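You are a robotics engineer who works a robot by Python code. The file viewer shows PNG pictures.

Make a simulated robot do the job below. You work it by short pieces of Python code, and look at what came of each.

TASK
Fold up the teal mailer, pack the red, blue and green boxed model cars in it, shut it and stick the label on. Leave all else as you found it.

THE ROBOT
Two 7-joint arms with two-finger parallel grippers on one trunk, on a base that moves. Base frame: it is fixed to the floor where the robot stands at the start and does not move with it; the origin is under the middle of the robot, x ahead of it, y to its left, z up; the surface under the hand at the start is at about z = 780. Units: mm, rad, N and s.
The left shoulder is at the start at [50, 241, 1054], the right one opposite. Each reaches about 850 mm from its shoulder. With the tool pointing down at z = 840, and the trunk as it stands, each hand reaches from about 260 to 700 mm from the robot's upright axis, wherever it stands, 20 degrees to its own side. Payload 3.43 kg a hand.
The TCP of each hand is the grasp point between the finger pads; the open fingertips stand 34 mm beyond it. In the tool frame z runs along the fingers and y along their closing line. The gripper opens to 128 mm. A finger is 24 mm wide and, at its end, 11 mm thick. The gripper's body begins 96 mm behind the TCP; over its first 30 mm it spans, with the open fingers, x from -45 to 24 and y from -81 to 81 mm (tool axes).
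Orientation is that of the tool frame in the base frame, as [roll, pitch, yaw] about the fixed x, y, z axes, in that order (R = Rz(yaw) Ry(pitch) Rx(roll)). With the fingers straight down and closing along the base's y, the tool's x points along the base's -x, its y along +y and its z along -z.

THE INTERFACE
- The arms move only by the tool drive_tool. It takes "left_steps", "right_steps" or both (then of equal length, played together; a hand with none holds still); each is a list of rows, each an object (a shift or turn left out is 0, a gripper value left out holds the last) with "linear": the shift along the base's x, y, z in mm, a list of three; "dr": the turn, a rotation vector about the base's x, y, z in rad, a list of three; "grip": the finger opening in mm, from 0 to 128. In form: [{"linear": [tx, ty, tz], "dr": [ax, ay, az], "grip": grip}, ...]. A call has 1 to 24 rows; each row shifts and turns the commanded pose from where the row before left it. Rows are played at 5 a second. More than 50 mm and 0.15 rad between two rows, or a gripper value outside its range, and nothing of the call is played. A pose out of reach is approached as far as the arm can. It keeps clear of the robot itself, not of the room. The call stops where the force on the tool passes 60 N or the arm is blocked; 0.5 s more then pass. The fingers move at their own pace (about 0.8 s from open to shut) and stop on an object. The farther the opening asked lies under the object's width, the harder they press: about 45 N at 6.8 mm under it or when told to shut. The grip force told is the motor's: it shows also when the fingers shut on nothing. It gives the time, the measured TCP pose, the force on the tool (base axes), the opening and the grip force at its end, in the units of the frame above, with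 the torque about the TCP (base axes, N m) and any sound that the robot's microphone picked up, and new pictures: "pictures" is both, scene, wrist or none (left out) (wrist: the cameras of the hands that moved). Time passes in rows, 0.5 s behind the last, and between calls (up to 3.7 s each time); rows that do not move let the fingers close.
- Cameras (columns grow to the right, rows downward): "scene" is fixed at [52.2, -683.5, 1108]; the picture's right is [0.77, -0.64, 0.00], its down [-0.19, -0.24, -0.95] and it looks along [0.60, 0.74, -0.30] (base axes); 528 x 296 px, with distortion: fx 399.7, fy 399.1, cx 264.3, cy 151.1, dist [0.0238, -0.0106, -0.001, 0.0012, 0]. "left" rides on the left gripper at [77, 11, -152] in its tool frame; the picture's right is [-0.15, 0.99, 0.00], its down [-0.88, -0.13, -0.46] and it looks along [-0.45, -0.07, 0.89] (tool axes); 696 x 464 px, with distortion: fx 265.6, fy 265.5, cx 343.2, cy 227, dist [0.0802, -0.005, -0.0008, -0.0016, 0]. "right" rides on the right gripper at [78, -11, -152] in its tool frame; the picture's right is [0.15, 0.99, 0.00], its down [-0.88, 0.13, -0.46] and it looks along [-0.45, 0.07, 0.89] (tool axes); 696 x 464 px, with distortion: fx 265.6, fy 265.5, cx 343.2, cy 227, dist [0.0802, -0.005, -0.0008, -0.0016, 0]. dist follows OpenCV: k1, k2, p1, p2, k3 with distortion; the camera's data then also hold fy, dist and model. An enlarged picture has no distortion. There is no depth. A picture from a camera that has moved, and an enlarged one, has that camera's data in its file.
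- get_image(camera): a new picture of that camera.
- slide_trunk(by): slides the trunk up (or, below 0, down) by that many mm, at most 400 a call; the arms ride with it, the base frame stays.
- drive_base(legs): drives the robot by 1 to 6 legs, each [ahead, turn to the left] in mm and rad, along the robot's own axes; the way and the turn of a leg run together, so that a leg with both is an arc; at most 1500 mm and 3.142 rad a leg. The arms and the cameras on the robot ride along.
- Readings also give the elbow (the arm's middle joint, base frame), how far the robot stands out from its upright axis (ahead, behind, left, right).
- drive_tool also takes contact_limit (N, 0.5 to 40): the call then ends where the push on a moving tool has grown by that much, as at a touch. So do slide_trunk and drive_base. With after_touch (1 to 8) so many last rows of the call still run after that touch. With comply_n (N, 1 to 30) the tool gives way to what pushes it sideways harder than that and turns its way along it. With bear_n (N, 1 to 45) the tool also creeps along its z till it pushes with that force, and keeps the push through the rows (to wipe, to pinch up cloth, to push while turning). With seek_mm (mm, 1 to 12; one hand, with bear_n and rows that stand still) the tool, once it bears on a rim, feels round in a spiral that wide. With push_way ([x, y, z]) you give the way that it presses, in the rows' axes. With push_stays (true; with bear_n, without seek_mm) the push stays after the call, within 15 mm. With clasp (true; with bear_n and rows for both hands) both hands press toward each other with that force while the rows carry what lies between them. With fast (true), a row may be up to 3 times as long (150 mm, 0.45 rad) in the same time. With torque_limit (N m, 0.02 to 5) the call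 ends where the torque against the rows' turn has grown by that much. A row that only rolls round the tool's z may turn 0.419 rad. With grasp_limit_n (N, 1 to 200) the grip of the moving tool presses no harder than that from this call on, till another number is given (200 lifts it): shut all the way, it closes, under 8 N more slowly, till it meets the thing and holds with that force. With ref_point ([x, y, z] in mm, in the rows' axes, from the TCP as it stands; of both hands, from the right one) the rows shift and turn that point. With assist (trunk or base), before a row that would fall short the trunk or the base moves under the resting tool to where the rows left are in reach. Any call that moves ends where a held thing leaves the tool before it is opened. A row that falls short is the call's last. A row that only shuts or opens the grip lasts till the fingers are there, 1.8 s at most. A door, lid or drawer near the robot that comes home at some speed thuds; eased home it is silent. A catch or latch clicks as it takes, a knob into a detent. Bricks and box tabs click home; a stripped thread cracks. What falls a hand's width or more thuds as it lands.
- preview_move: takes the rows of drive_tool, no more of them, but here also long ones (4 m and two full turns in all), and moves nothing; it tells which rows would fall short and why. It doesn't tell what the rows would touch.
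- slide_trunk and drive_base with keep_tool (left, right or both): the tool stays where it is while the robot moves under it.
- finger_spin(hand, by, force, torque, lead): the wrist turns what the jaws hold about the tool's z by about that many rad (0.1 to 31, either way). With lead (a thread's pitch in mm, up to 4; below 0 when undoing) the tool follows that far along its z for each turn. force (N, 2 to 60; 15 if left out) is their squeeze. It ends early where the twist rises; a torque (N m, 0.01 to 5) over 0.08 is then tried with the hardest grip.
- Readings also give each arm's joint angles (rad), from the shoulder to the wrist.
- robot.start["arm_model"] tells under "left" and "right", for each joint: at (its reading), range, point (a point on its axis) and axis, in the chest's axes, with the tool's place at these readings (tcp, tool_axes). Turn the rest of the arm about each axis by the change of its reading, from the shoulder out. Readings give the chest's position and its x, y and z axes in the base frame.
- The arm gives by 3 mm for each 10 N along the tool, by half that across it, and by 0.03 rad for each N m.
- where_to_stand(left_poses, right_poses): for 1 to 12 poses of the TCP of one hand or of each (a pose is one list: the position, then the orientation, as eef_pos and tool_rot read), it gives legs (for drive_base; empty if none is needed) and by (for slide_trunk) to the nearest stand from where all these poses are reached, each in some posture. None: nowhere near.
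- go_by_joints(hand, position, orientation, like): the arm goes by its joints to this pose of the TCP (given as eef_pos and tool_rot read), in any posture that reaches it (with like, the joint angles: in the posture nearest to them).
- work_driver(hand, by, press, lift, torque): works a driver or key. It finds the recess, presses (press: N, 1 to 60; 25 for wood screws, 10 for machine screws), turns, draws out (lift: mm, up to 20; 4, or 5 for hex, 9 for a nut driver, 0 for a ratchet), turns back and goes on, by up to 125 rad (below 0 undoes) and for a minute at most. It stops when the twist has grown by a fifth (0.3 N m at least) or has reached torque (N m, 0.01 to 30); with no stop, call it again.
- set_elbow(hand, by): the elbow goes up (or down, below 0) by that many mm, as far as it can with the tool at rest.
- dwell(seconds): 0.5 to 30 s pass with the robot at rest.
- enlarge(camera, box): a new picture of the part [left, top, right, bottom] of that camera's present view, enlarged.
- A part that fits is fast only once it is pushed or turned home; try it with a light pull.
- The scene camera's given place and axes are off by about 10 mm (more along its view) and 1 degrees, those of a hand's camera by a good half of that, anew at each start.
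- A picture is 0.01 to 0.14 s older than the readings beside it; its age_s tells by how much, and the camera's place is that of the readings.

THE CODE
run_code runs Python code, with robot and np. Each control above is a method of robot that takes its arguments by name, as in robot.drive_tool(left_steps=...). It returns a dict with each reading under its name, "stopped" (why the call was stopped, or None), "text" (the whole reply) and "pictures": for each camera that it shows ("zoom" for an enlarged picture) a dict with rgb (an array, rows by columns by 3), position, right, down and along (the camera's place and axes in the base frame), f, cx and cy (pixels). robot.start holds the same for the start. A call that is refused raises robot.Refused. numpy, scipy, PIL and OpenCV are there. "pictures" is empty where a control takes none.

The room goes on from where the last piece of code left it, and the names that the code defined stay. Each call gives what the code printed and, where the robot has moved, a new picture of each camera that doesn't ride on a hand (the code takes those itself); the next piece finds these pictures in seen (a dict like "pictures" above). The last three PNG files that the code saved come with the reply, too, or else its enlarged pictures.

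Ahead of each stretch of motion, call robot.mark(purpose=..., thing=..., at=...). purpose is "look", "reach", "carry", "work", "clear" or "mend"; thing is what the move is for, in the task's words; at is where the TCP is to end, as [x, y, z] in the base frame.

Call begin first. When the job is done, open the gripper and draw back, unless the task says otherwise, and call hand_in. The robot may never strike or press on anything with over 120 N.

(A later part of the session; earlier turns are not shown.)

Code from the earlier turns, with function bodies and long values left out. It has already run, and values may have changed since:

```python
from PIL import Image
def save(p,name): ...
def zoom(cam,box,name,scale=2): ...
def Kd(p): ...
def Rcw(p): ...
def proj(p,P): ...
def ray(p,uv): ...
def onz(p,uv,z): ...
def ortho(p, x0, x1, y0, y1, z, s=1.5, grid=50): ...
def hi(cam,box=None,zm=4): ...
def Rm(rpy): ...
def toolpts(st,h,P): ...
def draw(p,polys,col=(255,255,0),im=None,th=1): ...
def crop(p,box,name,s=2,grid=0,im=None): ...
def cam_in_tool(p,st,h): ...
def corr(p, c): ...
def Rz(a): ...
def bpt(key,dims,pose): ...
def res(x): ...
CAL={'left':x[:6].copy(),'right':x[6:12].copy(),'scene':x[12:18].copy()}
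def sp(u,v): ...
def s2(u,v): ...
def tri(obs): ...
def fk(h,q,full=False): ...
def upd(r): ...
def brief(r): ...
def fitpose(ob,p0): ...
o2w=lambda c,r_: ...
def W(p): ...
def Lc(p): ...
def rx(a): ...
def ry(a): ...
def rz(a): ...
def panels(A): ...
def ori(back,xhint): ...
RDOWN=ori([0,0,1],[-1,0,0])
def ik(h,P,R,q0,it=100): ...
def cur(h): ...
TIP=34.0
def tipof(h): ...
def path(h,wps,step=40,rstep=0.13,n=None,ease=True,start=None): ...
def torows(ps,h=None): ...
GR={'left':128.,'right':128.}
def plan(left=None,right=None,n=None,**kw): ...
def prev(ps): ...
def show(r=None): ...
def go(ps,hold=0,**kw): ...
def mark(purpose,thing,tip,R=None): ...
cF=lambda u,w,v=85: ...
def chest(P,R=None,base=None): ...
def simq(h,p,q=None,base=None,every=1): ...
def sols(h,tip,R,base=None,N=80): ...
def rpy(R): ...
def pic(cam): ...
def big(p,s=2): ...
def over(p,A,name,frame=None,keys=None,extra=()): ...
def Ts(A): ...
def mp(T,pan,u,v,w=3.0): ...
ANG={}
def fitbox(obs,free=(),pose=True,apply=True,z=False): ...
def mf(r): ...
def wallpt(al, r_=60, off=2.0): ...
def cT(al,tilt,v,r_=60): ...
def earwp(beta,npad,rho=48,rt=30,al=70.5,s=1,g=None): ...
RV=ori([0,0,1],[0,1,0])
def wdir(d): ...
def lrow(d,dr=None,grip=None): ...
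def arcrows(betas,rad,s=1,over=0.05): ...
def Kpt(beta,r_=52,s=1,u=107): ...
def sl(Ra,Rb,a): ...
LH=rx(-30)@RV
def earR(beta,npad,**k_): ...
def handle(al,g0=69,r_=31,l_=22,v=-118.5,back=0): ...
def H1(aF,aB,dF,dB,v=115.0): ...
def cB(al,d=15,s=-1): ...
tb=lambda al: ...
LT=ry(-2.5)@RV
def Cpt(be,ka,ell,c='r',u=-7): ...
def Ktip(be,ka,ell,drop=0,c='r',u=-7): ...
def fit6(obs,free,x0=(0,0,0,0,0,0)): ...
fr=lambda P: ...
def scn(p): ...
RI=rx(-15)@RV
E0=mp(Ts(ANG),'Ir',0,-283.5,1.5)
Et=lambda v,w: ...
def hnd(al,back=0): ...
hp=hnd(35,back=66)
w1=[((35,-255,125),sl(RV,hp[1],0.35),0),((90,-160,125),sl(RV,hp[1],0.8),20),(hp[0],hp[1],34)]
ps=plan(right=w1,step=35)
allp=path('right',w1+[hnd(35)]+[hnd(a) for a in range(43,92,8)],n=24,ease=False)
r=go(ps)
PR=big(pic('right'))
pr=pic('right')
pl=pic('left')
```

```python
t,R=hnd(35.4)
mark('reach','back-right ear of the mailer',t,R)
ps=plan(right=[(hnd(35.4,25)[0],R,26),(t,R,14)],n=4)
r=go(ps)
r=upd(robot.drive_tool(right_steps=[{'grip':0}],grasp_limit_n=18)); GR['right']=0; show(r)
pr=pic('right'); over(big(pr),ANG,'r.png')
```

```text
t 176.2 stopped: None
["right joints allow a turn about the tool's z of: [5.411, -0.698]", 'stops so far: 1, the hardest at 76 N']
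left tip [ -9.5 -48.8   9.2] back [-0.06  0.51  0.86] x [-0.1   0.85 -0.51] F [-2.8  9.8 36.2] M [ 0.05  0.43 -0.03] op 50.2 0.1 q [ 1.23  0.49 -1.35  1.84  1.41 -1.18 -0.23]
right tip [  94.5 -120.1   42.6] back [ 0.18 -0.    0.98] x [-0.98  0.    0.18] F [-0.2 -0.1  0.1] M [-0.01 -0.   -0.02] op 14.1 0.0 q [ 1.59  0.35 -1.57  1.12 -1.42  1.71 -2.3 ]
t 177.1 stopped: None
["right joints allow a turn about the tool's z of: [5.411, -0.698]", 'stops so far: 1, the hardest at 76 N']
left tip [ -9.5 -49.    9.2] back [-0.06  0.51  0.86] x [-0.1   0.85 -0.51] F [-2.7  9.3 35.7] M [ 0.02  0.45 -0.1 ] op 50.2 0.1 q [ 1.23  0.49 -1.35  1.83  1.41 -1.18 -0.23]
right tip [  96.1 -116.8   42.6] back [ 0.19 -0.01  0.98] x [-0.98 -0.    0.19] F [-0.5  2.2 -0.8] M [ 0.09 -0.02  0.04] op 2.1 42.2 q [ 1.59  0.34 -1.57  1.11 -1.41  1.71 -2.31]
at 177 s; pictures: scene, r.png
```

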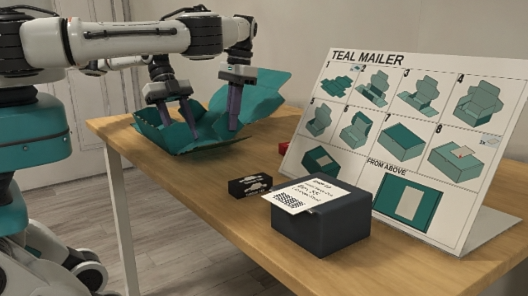

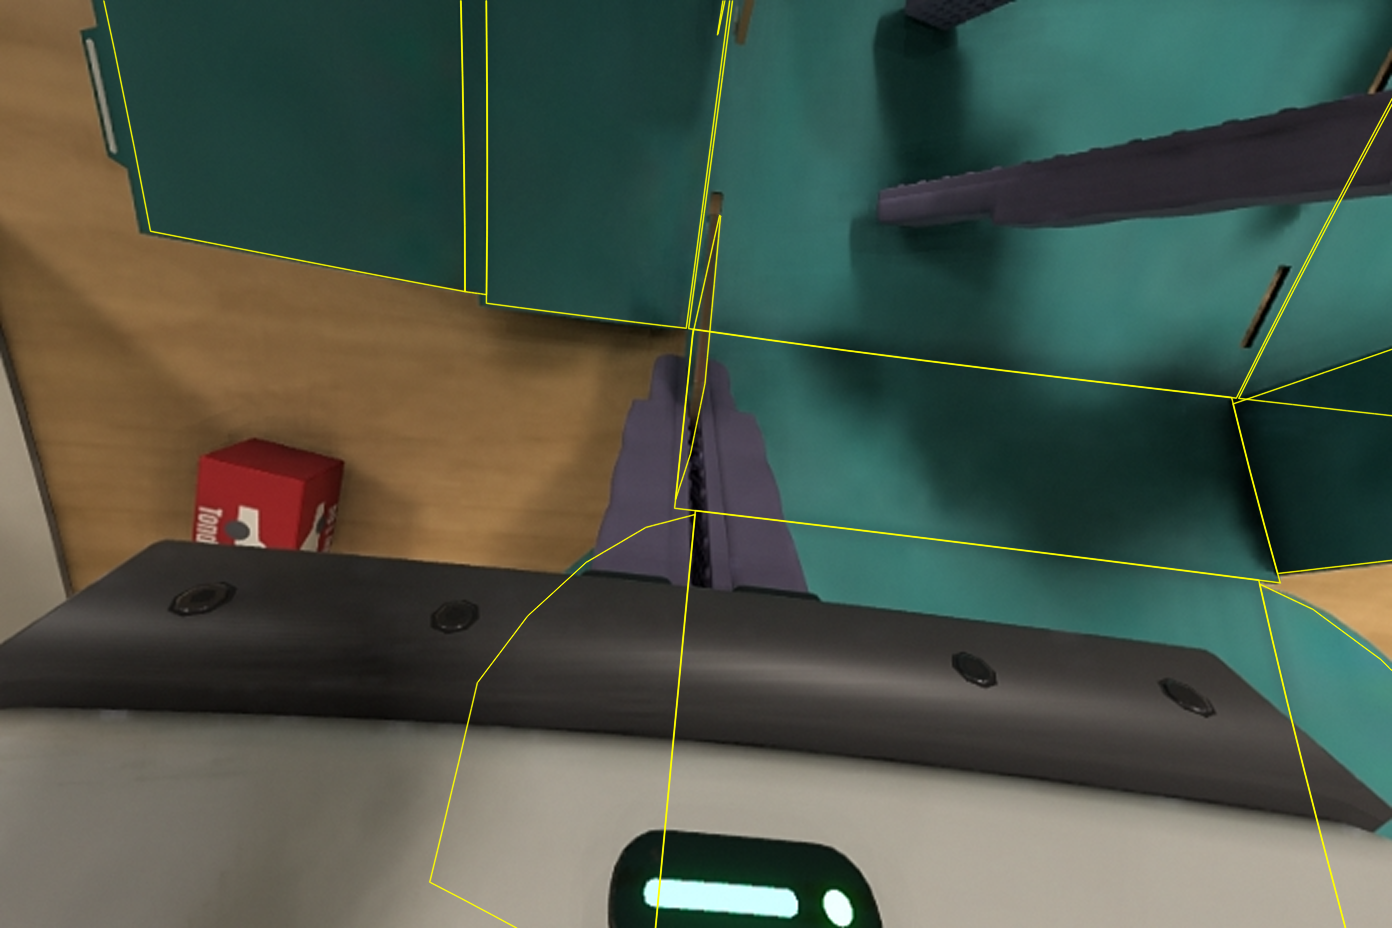

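```python
t,R=hnd(89.5)
mark('work','back wall of the mailer',t,R)
al=np.r_[35.4+np.cumsum([3.5,7,7.3,7.3,7.3,7.3,6.5,5,2.9])]
print(al)
t0,R0=hnd(35.4)
p=[(t0-TIP*R0[:,2],R0,0)]+[(hnd(a)[0]-TIP*hnd(a)[1][:,2],hnd(a)[1],0) for a in al]
ps={'right':p}; prev(ps)
r=go(ps)
pr=pic('right'); over(big(pr),dict(ANG,B=89.5),'r.png')
z=zoom('scene',[60,20,324,168],'s.png',2)
```

```text
[38.9 45.9 53.2 60.5 67.8 75.1 81.6 86.6 89.5]
{'right': 9} every row is in reach
t 179.2 stopped: None
["right joints allow a turn about the tool's z of: [4.887, -2.269]", 'stops so far: 1, the hardest at 76 N']
left tip [ -9.5 -49.1   9.2] back [-0.06  0.51  0.86] x [-0.1   0.85 -0.51] F [-2.2  9.5 36. ] M [ 0.03  0.4  -0.12] op 50.2 0.0 q [ 1.23  0.49 -1.35  1.83  1.42 -1.18 -0.23]
right tip [  55.6 -118.6   41.6] back [-0.69 -0.01  0.72] x [-0.72 -0.   -0.69] F [-0.   2.6  2. ] M [-0.02  0.08  0.11] op 2.1 19.3 q [ 1.6   0.64 -1.82  2.29 -2.46  1.52 -1.33]
at 179 s; pictures: scene, r.png, s.png
```

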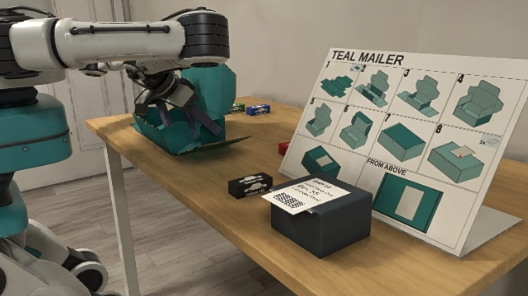

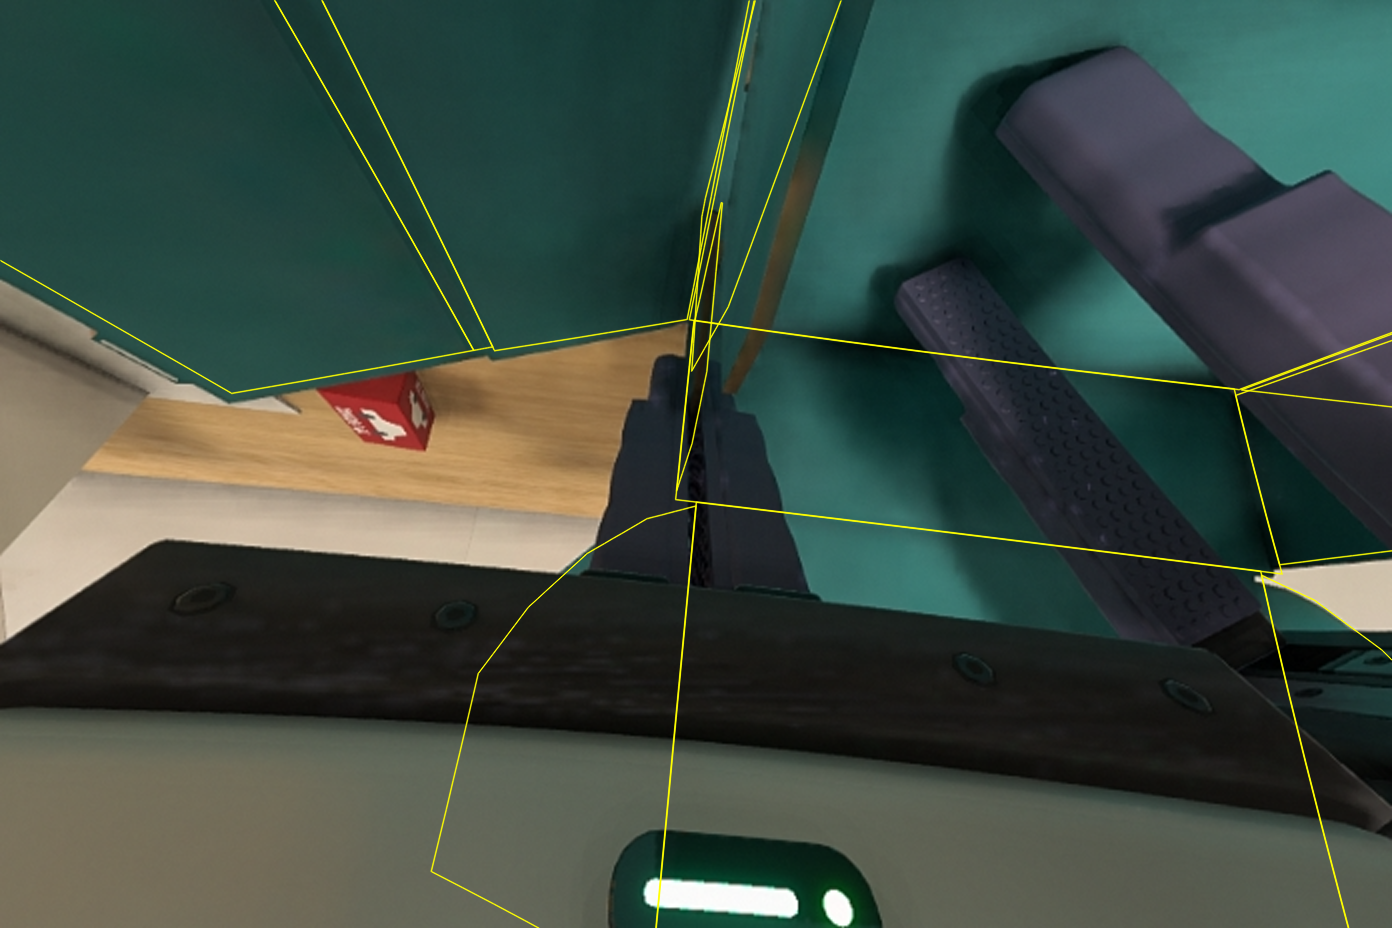

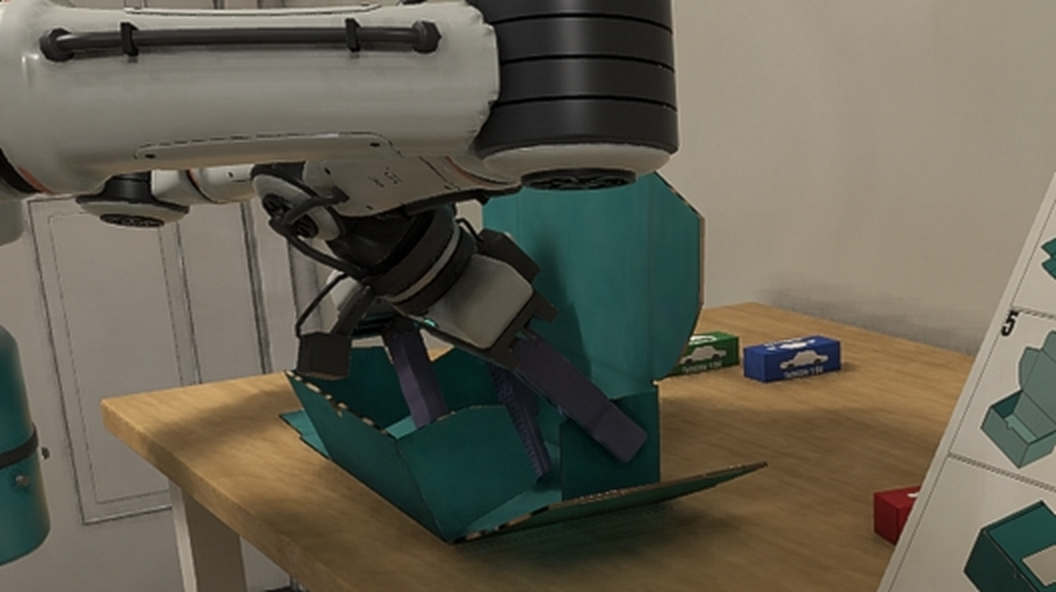

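```python
ANG['B']=89.5
def cF(al,d):
    T=Ts(dict(ANG,F=al)); return mp(T,'FEl',-138-12/26.8*d,190-24/26.8*d,1.5)
for a in (70.8,75,80,85,89): print(a,cF(a,15).round(1))
tgt=np.array([cF(70.8,15)[0]+21,116.5,98])
mark('reach','left ears of the mailer',tgt,LT)
t0,R0=tipof('left')
ps=plan(left=[((-13,-17,62),R0,44),((-19,45,104),sl(R0,LT,0.55),30),(tgt,LT,20)],step=45)
ps['left']=[(ps['left'][0][0]-np.array([0,0,15]),)+ps['left'][0][1:]]+ps['left'][1:]
prev(ps)
r=go(ps,grasp_limit_n=200) if False else go(ps)
pl=pic('left'); pr=pic('right')
over(big(pl),ANG,'l.png'); over(big(pr),ANG,'r.png')
```

```text
70.8 [-44.7 114.4  83.7]
75 [-38.8 114.4  81.1]
80 [-32.  114.4  77.4]
85 [-25.6 114.4  73.1]
89 [-20.7 114.4  69.2]
{'left': 7} every row is in reach
t 181.8 stopped: None
["left joints allow a turn about the tool's z of: [2.618, -3.316]", 'stops so far: 1, the hardest at 76 N']
left tip [-23.3 114.5  94.2] back [-0.05 -0.01  1.  ] x [-0.01  1.    0.01] F [-0.8 -0.3 -1. ] M [0.02 0.01 0.02] op 19.9 0.1 q [ 1.59  0.57 -1.36  1.9   1.61 -1.77 -0.29]
right tip [  56.9 -118.8   42.3] back [-0.69 -0.    0.72] x [-0.72 -0.   -0.69] F [-1.7  0.6  5.5] M [-0.03  0.04  0.02] op 2.1 19.2 q [ 1.61  0.64 -1.82  2.3  -2.45  1.53 -1.33]
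at 182 s; pictures: scene, l.png, r.png
```

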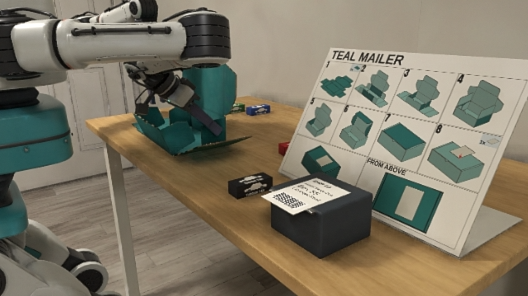

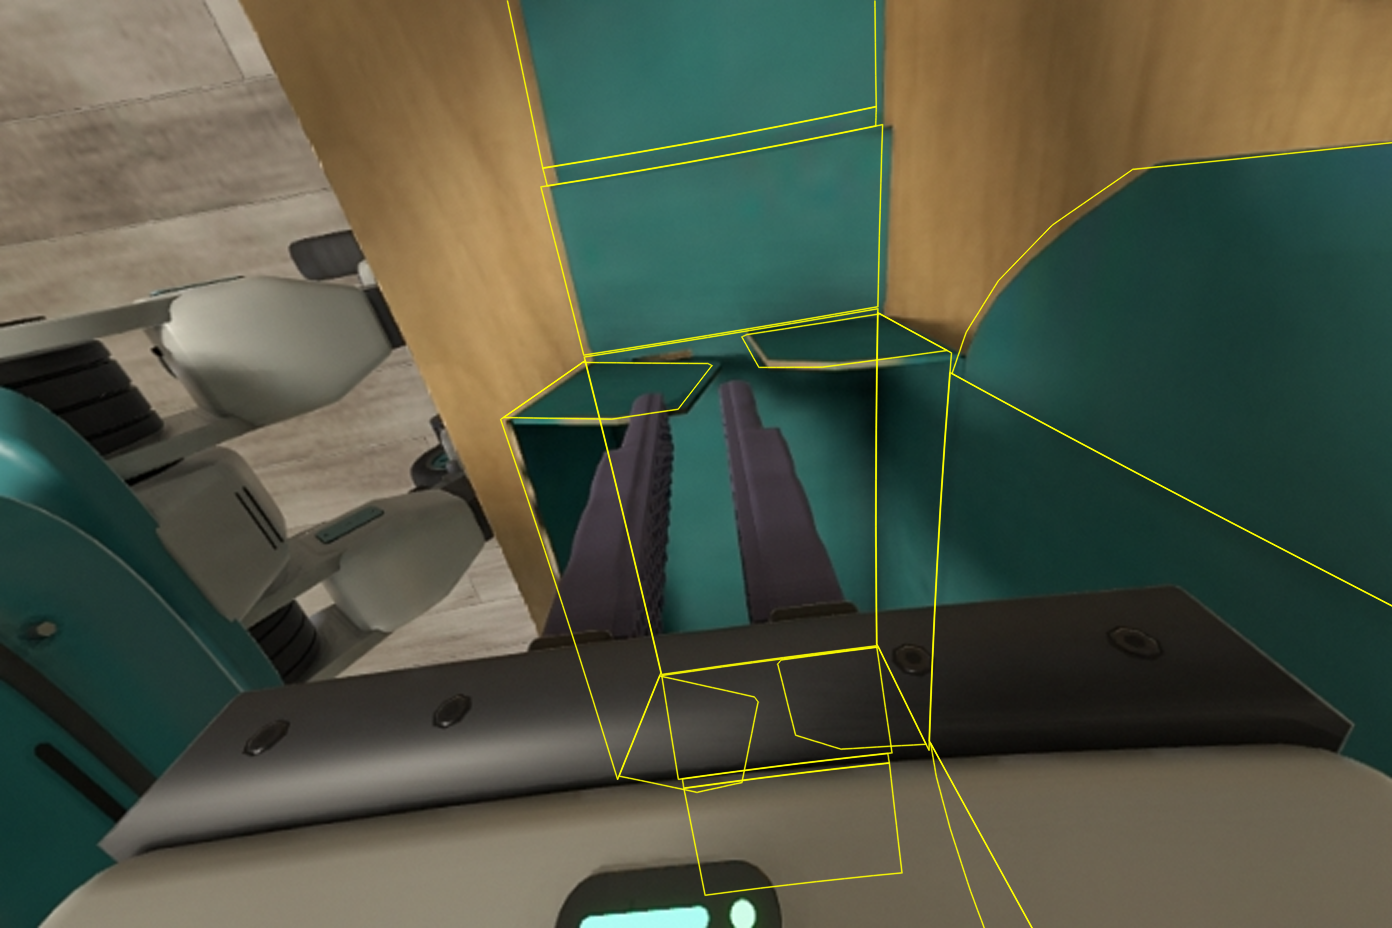

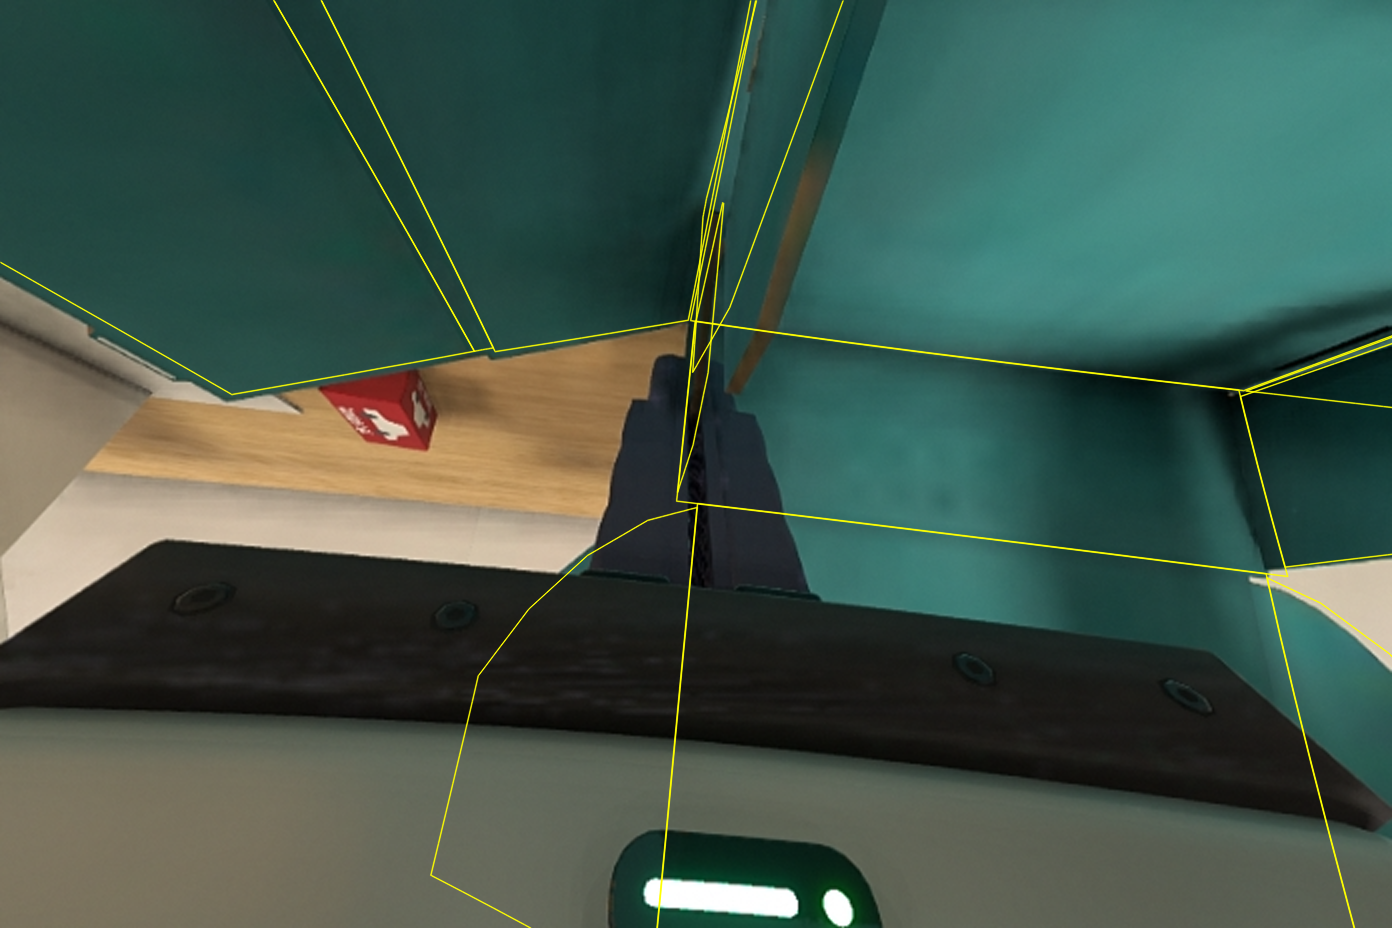

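```python
hl=corr(hi('left',[230,40,510,260],4),CAL['left'])
Image.fromarray(hl['rgb']).save('hl.png'); print(hl['rgb'].shape)
over(hl,ANG,'hlo.png')
```

```text
(852, 1094, 3)
at 182 s; pictures: hl.png, hlo.png
```

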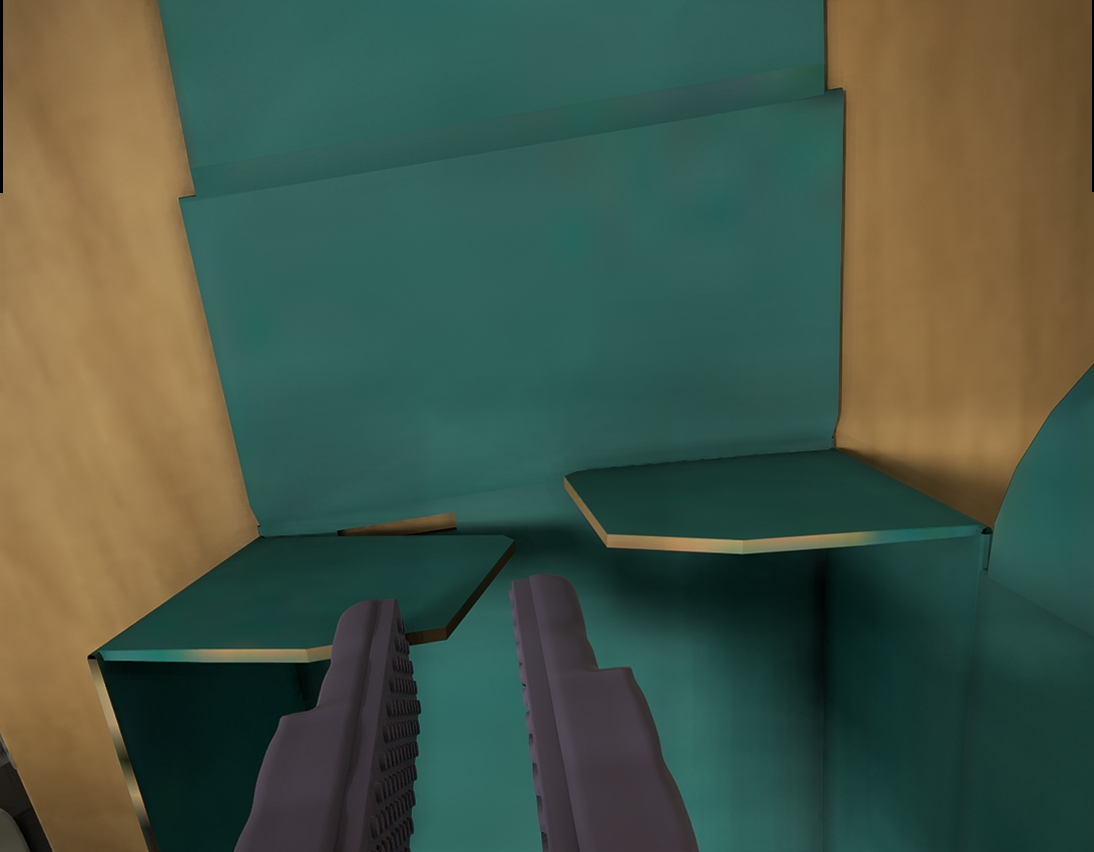

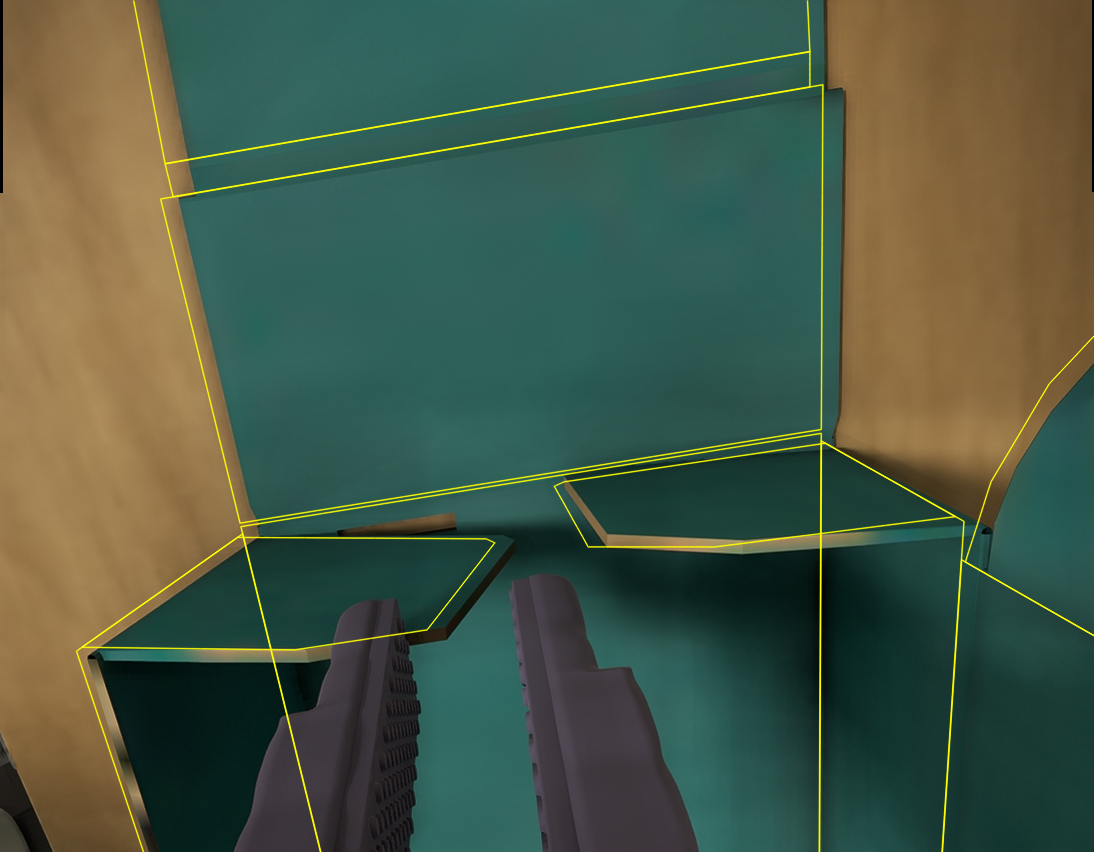

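```python
bp=big(pr)
obs=[(hl,('Sl',-78.2,200,3),(179,198)),(hl,('Sl',78.2,200,3),(843,89)),(hl,('FEl',-138,190,1.5),(446,634)),(hl,('FEl',-150,166,1.5),(307,656)),(hl,('F',-155,118,1.5),(96,656)),
(hl,('BEl',138,190,1.5),(608,541)),(hl,('BEl',150,166,1.5),(742,547)),(hl,('BEl',84,190,1.5),(565,481)),(hl,('B',155,118,1.5),(986,533)),
(bp,('Sr',78.2,-200,3),(493,357)),(bp,('Ir',71,-283.5,3),(230,401)),(bp,('B',156.5,110,3),(1252,578))]
fitbox(obs,free=['F','FEl','B','BEl','Sr'],apply=False,z=True)
fitbox(obs,free=['F','FEl','B','BEl','Sr'],apply=True)
over(hl,ANG,'hlo.png'); show()
for a in (ANG['F'],75,80,85,89): print(a,cF(a,15).round(1))
print(cB(ANG['B'],15,1))
```

```text
shift [ 3.3 -1.5  1.4] dyaw deg -0.19 {'F': np.float64(70.7), 'FEl': np.float64(93.4), 'B': np.float64(88.7), 'BEl': np.float64(87.1), 'Sr': np.float64(19.6)} res mm [1.2 0.5 0.3 1.  0.8 0.5 0.6 1.1 1.7 0.9 0.3 0.6]
shift [ 3.2 -1.4  0. ] dyaw deg -0.27 {'F': np.float64(70.5), 'FEl': np.float64(93.9), 'B': np.float64(88.8), 'BEl': np.float64(87.5), 'Sr': np.float64(20.2)} res mm [0.7 0.1 0.4 1.  0.9 0.3 1.  1.  2.1 0.4 0.1 2.7]
left tip [-27.  115.8  94.2] back [-0.05 -0.01  1.  ] x [-0.01  1.    0.01] F [-0.8 -0.3 -1. ] M [0.02 0.01 0.02] op 19.9 0.1 q [ 1.59  0.57 -1.36  1.9   1.61 -1.77 -0.29]
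right tip [  54.3 -117.1   42.3] back [-0.69 -0.01  0.72] x [-0.72 -0.   -0.69] F [-1.7  0.6  5.5] M [-0.04  0.04  0.02] op 2.1 19.2 q [ 1.61  0.64 -1.82  2.3  -2.45  1.53 -1.33]
70.5407411450016 [-45.1 114.   83.9]
75 [-38.8 114.   81.1]
80 [-32.  114.   77.3]
85 [-25.6 114.   73.1]
89 [-20.7 114.   69.2]
[ 20.935 120.594  69.456]
at 182 s; pictures: hlo.png
```

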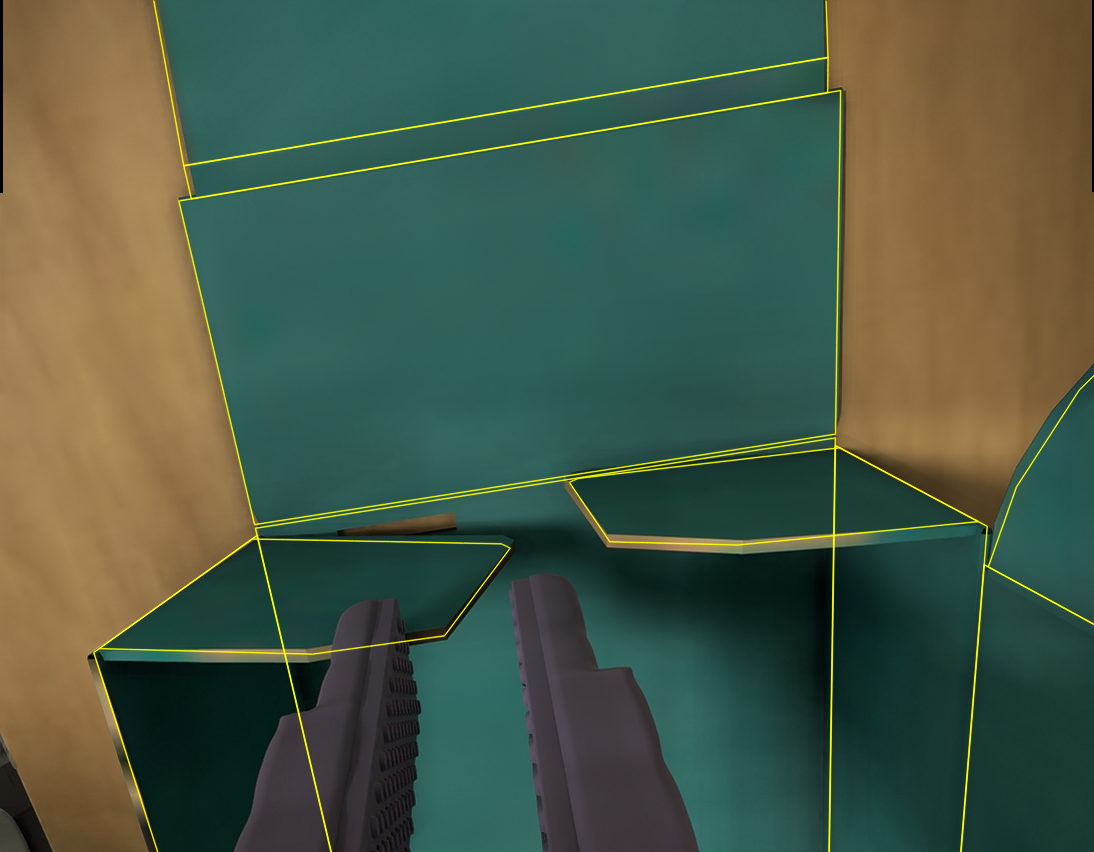

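```python
def Lt(a): 
    c=cF(a,12.3); return np.array([c[0]+20,117.3,c[2]+0.7])
mark('work','front wall of the mailer',Lt(89),LT)
wp=[(Lt(70.5)+[0,0,3],LT,24),(Lt(71.5),LT,24)]+[(Lt(a),LT,24) for a in (75,79,83,86.5,89)]
t0,R0=tipof('left'); p=[(t0-TIP*R0[:,2],R0,20)]+[(w[0]-TIP*LT[:,2],LT,24) for w in wp]
print([w[0].round(1) for w in wp])
r=go({'left':p})
hl=corr(hi('left',[230,40,510,260],4),CAL['left'])
over(hl,dict(ANG,F=89),'hlo.png'); Image.fromarray(hl['rgb']).save('hl.png')
```

```text
[array([-22.5, 117.3,  87.3]), array([-21.1, 117.3,  83.6]), array([-16.2, 117.3,  81.2]), array([-10.8, 117.3,  78.1]), array([ -5.6, 117.3,  74.6]), array([ -1.3, 117.3,  71.3]), array([  1.7, 117.3,  68.8])]
t 183.5 stopped: None
["left joints allow a turn about the tool's z of: [2.618, -3.316]", 'stops so far: 1, the hardest at 76 N']
left tip [  1.  118.6  72. ] back [-0.04 -0.    1.  ] x [-0.  1.  0.] F [-0.2  0.2  9.1] M [0.03 0.03 0.05] op 23.2 0.1 q [ 1.57  0.55 -1.38  1.79  1.57 -1.74 -0.39]
right tip [  54.2 -117.1   42.3] back [-0.69 -0.01  0.72] x [-0.72 -0.   -0.69] F [0.2 1.4 5.8] M [-0.07 -0.03  0.  ] op 2.1 19.8 q [ 1.63  0.64 -1.8   2.3  -2.42  1.54 -1.34]
at 183 s; pictures: scene, hlo.png, hl.png
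```

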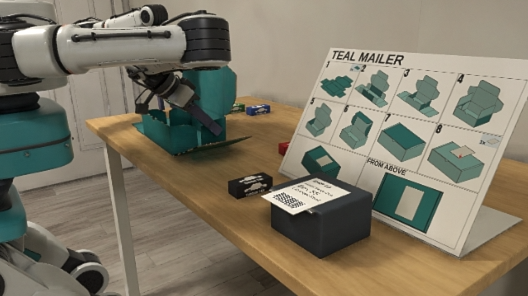

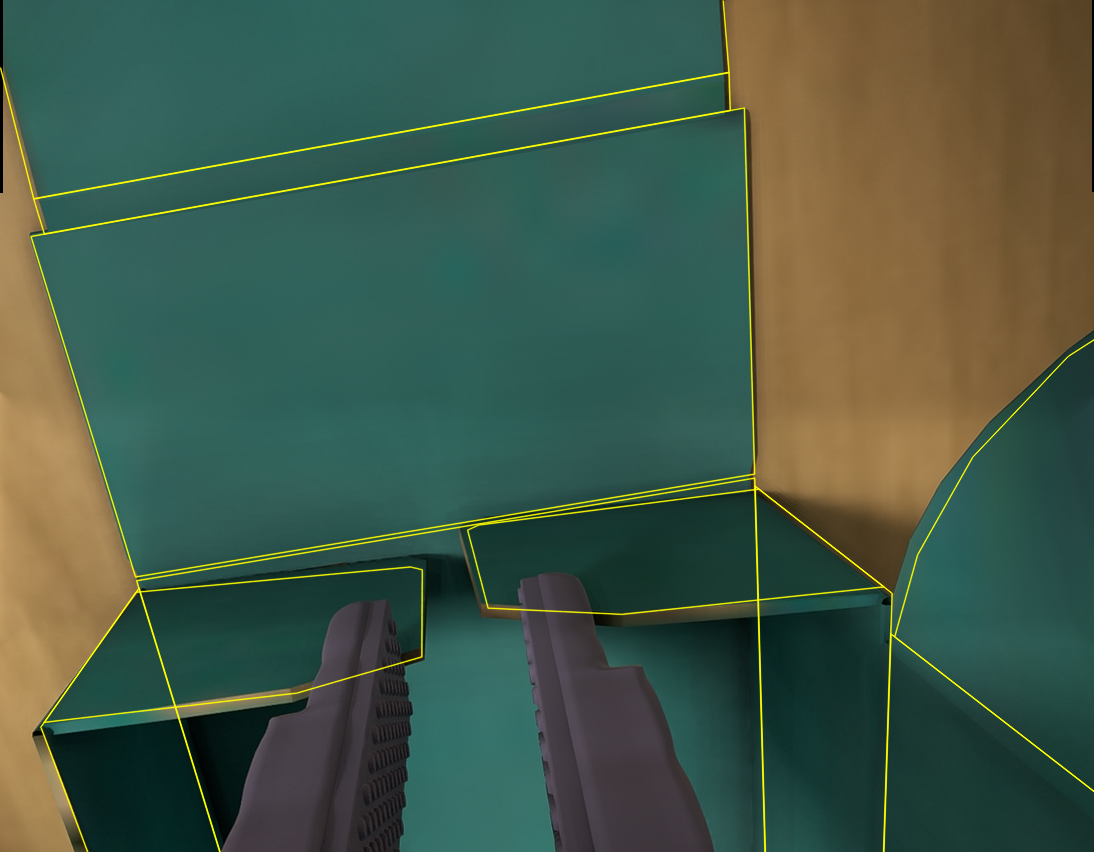

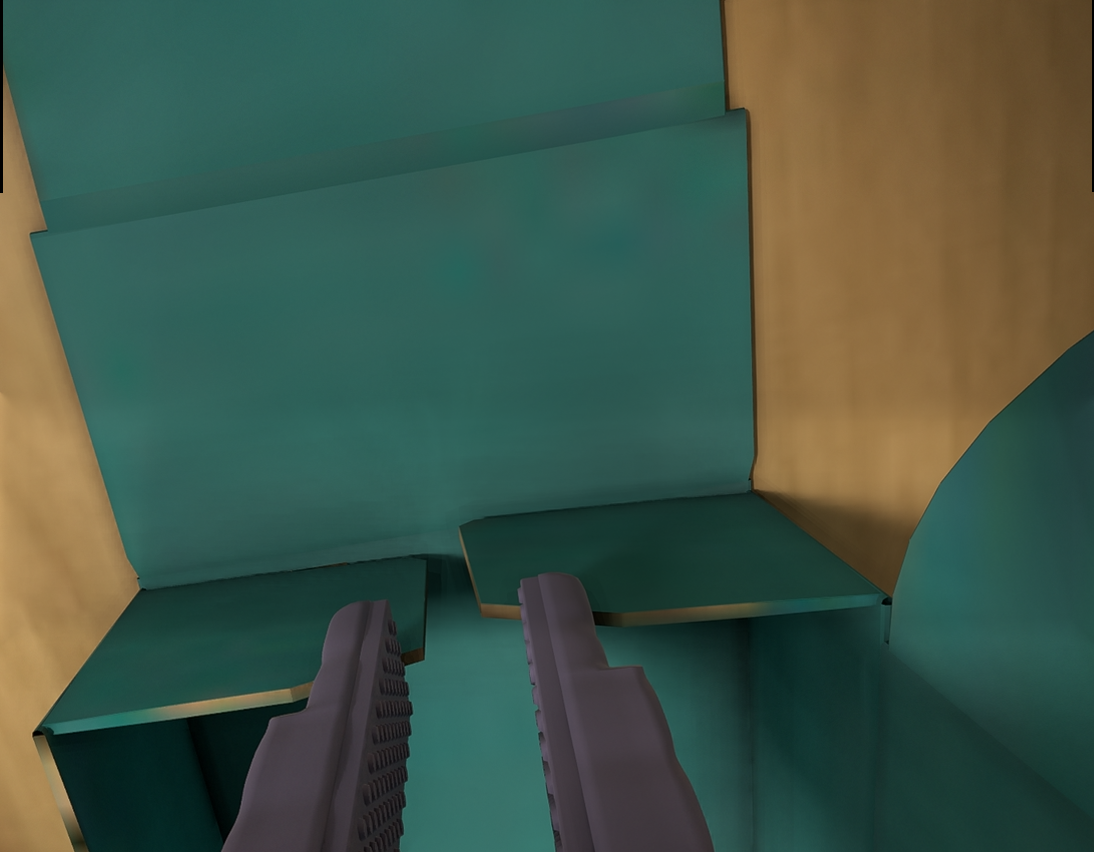

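```python
t,R=tipof('left'); mark('work','left ears of the mailer',t,R)
r=upd(robot.drive_tool(left_steps=[{}]*5,bear_n=34,push_stays=True,push_way=[0,0,-1])); show(r); mf(r)
hl=corr(hi('left',[230,40,510,260],4),CAL['left'])
over(hl,dict(ANG,F=89),'hlo.png'); Image.fromarray(hl['rgb']).save('hl.png')
```

```text
t 184.7 stopped: None
["left joints allow a turn about the tool's z of: [2.618, -3.316]", 'stops so far: 1, the hardest at 76 N']
left tip [  2.6 119.1  69.5] back [-0.06 -0.    1.  ] x [-0.  1. -0.] F [-0.5  2.2 33.9] M [ 0.03 -0.21  0.03] op 21.6 0.0 q [ 1.56  0.56 -1.38  1.81  1.55 -1.73 -0.39]
right tip [  53.5 -118.    43.2] back [-0.7  -0.01  0.72] x [-0.72 -0.01 -0.7 ] F [0.5 2.  2.6] M [-0.05 -0.22  0.08] op 2.1 19.2 q [ 1.62  0.64 -1.81  2.3  -2.43  1.54 -1.34]
{'left': array([-0.85,  1.45, 25.88]), 'right': array([0.45, 0.89, 3.66])}
at 185 s; pictures: scene, hlo.png, hl.png
```

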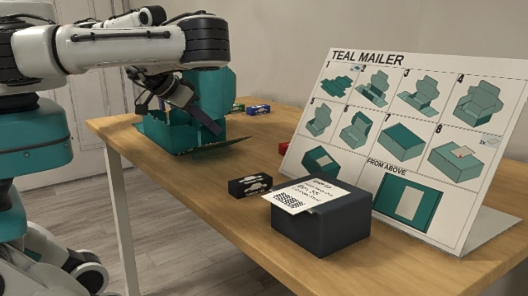

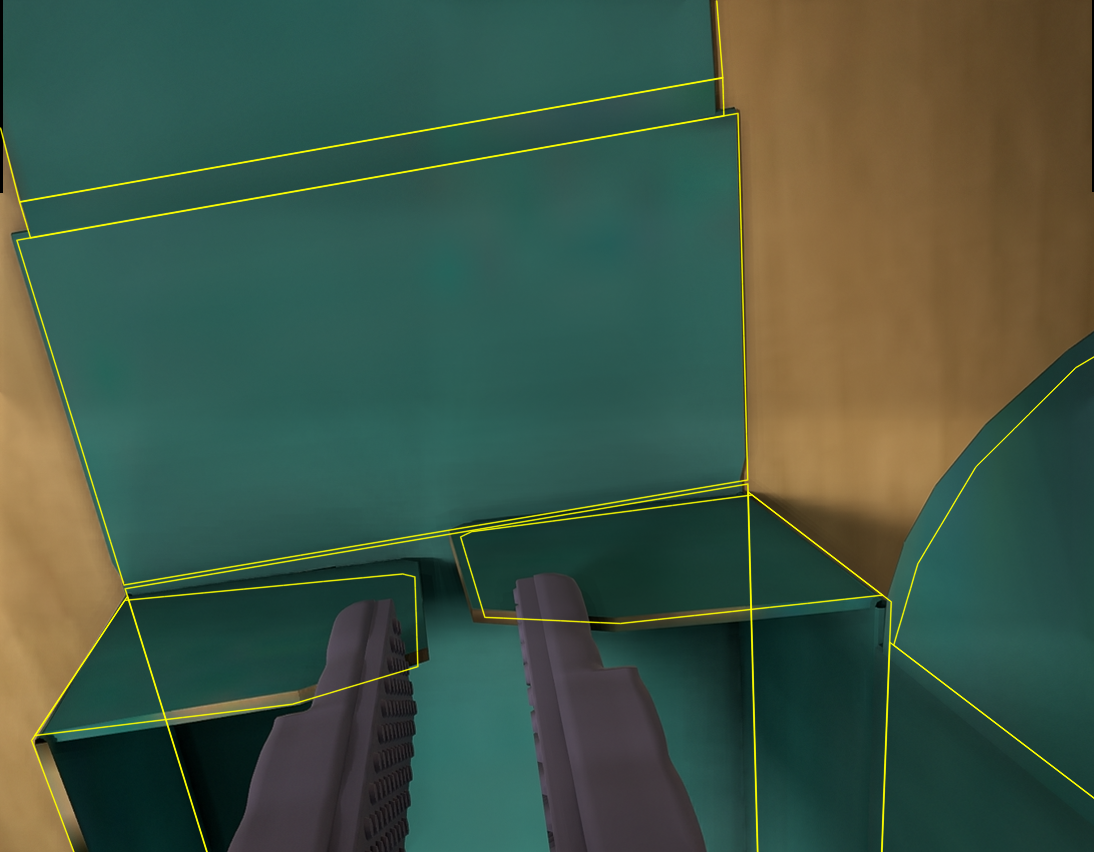

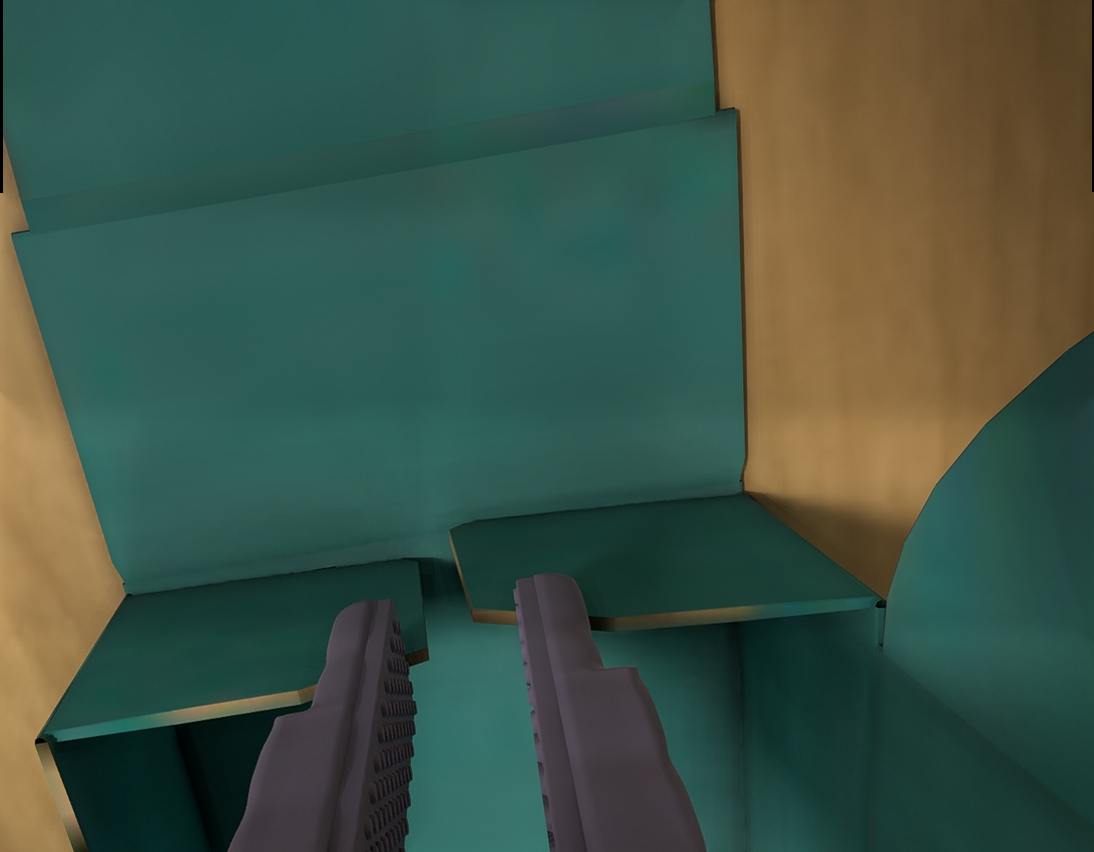

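```python
ANG.update(F=90,B=89.5)
def Rph(phi): return rx(phi)@RDOWN
def Aout(P,phi,g,u=-5,s=-1):
    """tip pose so that the outer corner of the finger nearer the box centre is at P=(v,w); s=-1 right flap"""
    R=rx(-s*phi)@RDOWN; y=R[:,1]*(-s)
    return np.array([u,P[0],P[1]])-(g/2+11.5)*y,R,g
def arcP(be,r,s=-1): b=np.radians(be); return (s*(121+r*np.cos(b)),1.5+r*np.sin(b))
t,R=tipof('right'); b=-R[:,2]
pre=Aout((-284,50),30,14)
mark('clear','back-right ear of the mailer',t+b*60,R)
r=upd(robot.drive_tool(right_steps=[{'grip':14}])); GR['right']=14; show(r)
t,R=tipof('right')
mark('reach','right side flap of the mailer',pre[0],pre[1])
ps=plan(right=[(t+b*62+[0,0,4],R,14),((0,-175,118),sl(R,pre[1],0.35),14),((-5,-275,100),sl(R,pre[1],0.85),14),pre],step=45)
prev(ps); simq('right',ps['right'],every=3)
pr=pic('right'); over(big(pr),ANG,'r.png')
```

```text
t 186.2 stopped: None
["right joints allow a turn about the tool's z of: [4.887, -2.269]", 'stops so far: 1, the hardest at 76 N']
left tip [  2.5 118.9  69.4] back [-0.06 -0.    1.  ] x [-0.  1.  0.] F [-1.9  1.2 33.5] M [ 0.01 -0.17  0.12] op 21.7 0.1 q [ 1.56  0.56 -1.38  1.81  1.55 -1.73 -0.39]
right tip [  53.  -117.2   41.2] back [-0.69 -0.01  0.72] x [-0.72 -0.01 -0.69] F [0.5 0.9 0.3] M [-0.01 -0.02 -0.02] op 14.6 0.0 q [ 1.62  0.64 -1.81  2.3  -2.42  1.54 -1.34]
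{'right': 10} every row is in reach
0 [ 1.62  0.64 -1.81  2.3  -2.42  1.54 -1.34] 0.0 [ 311. -410.    9.]
3 [ 1.76  0.8  -1.59  2.45 -2.05  1.55 -1.43] 0.0 [ 276. -450.   43.]
6 [ 1.74  1.28 -1.48  2.25 -1.5   1.31 -2.09] 0.0 [ 156. -533.   20.]
9 [ 1.61  1.39 -1.54  1.86 -1.13  1.35 -2.64] 0.0 [ 126. -542.    3.]
10 [ 1.55  1.38 -1.57  1.8  -1.1   1.32 -2.73] 0.0 [ 129. -541.   -2.]
at 186 s; pictures: scene, r.png
```

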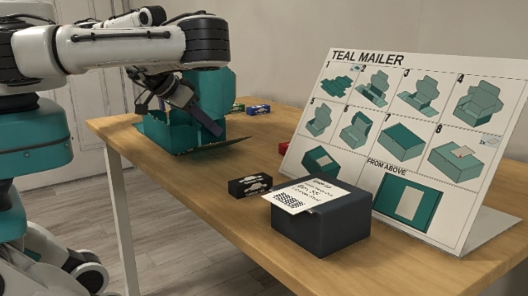

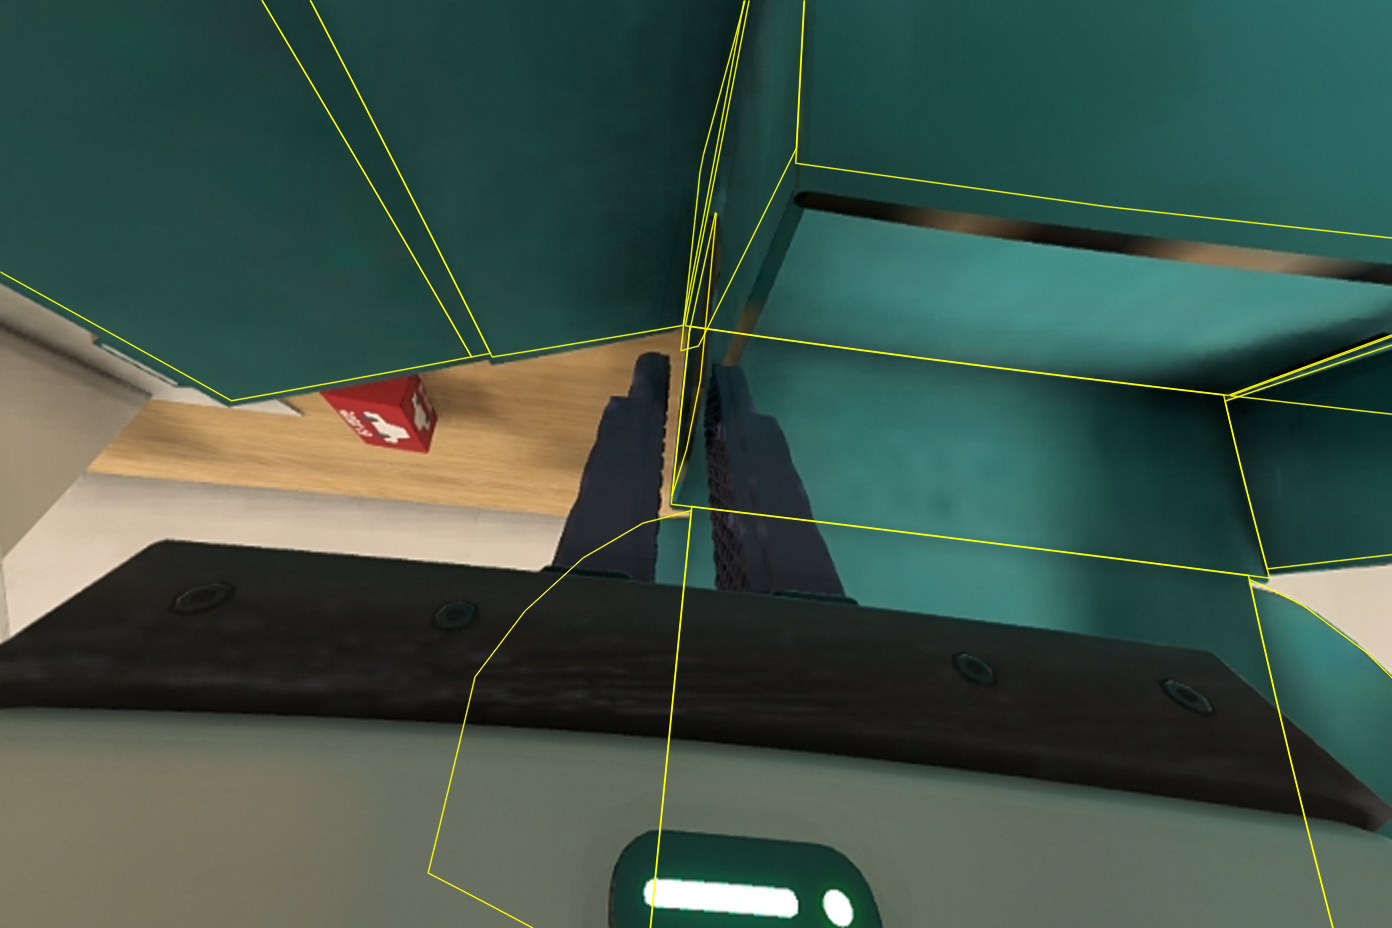

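```python
arc=[Aout((-262,36),30,14)]+[Aout(arcP(be,r_),30,g_) for be,r_,g_ in ((20,141,14),(32,139,22),(45,138,32),(58,138,42),(70,138,52),(80,138,60),(87.5,138,60))]
ps2={'right':path('right',arc,step=30,start=pre)}
ps2['right'][0]=ps2['right'][0][:2]+(14,)
q=simq('right',ps['right'],every=20); simq('right',ps2['right'],q=q,every=2)
r=go(ps)
pr=pic('right'); over(big(pr),ANG,'r.png')
```

```text
0 [ 1.62  0.64 -1.81  2.3  -2.42  1.54 -1.34] 0.0 [ 311. -410.    9.]
10 [ 1.55  1.38 -1.57  1.8  -1.1   1.32 -2.73] 0.0 [ 129. -541.   -2.]
0 [ 1.55  1.38 -1.57  1.8  -1.1   1.32 -2.73] 0.0 [ 129. -541.   -2.]
2 [ 1.56  1.33 -1.57  1.85 -1.13  1.28 -2.63] 0.0 [ 143. -537.   -1.]
4 [ 1.65  1.26 -1.52  1.89 -1.1   1.35 -2.48] 0.0 [ 163. -531.   10.]
6 [ 1.69  1.14 -1.5   1.92 -1.11  1.33 -2.3 ] 0.0 [ 197. -514.   20.]
7 [ 1.7   1.1  -1.5   1.93 -1.12  1.31 -2.26] 0.0 [ 207. -508.   22.]
t 188.7 stopped: None
["right joints allow a turn about the tool's z of: [5.76, -0.175]", 'stops so far: 1, the hardest at 76 N']
left tip [  2.5 118.6  69.4] back [-0.06  0.    1.  ] x [-0.  1. -0.] F [-1.4  2.3 32.9] M [-0.   -0.19  0.09] op 21.6 0.2 q [ 1.55  0.56 -1.38  1.81  1.54 -1.72 -0.38]
right tip [  -6.7 -300.6   38.4] back [ 0.   -0.51  0.86] x [-1. -0.  0.] F [-0.4 -0.1  0.3] M [ 0.02  0.03 -0.01] op 14.6 0.0 q [ 1.49  1.38 -1.52  1.79 -1.11  1.32 -2.74]
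at 189 s; pictures: scene, r.png
```

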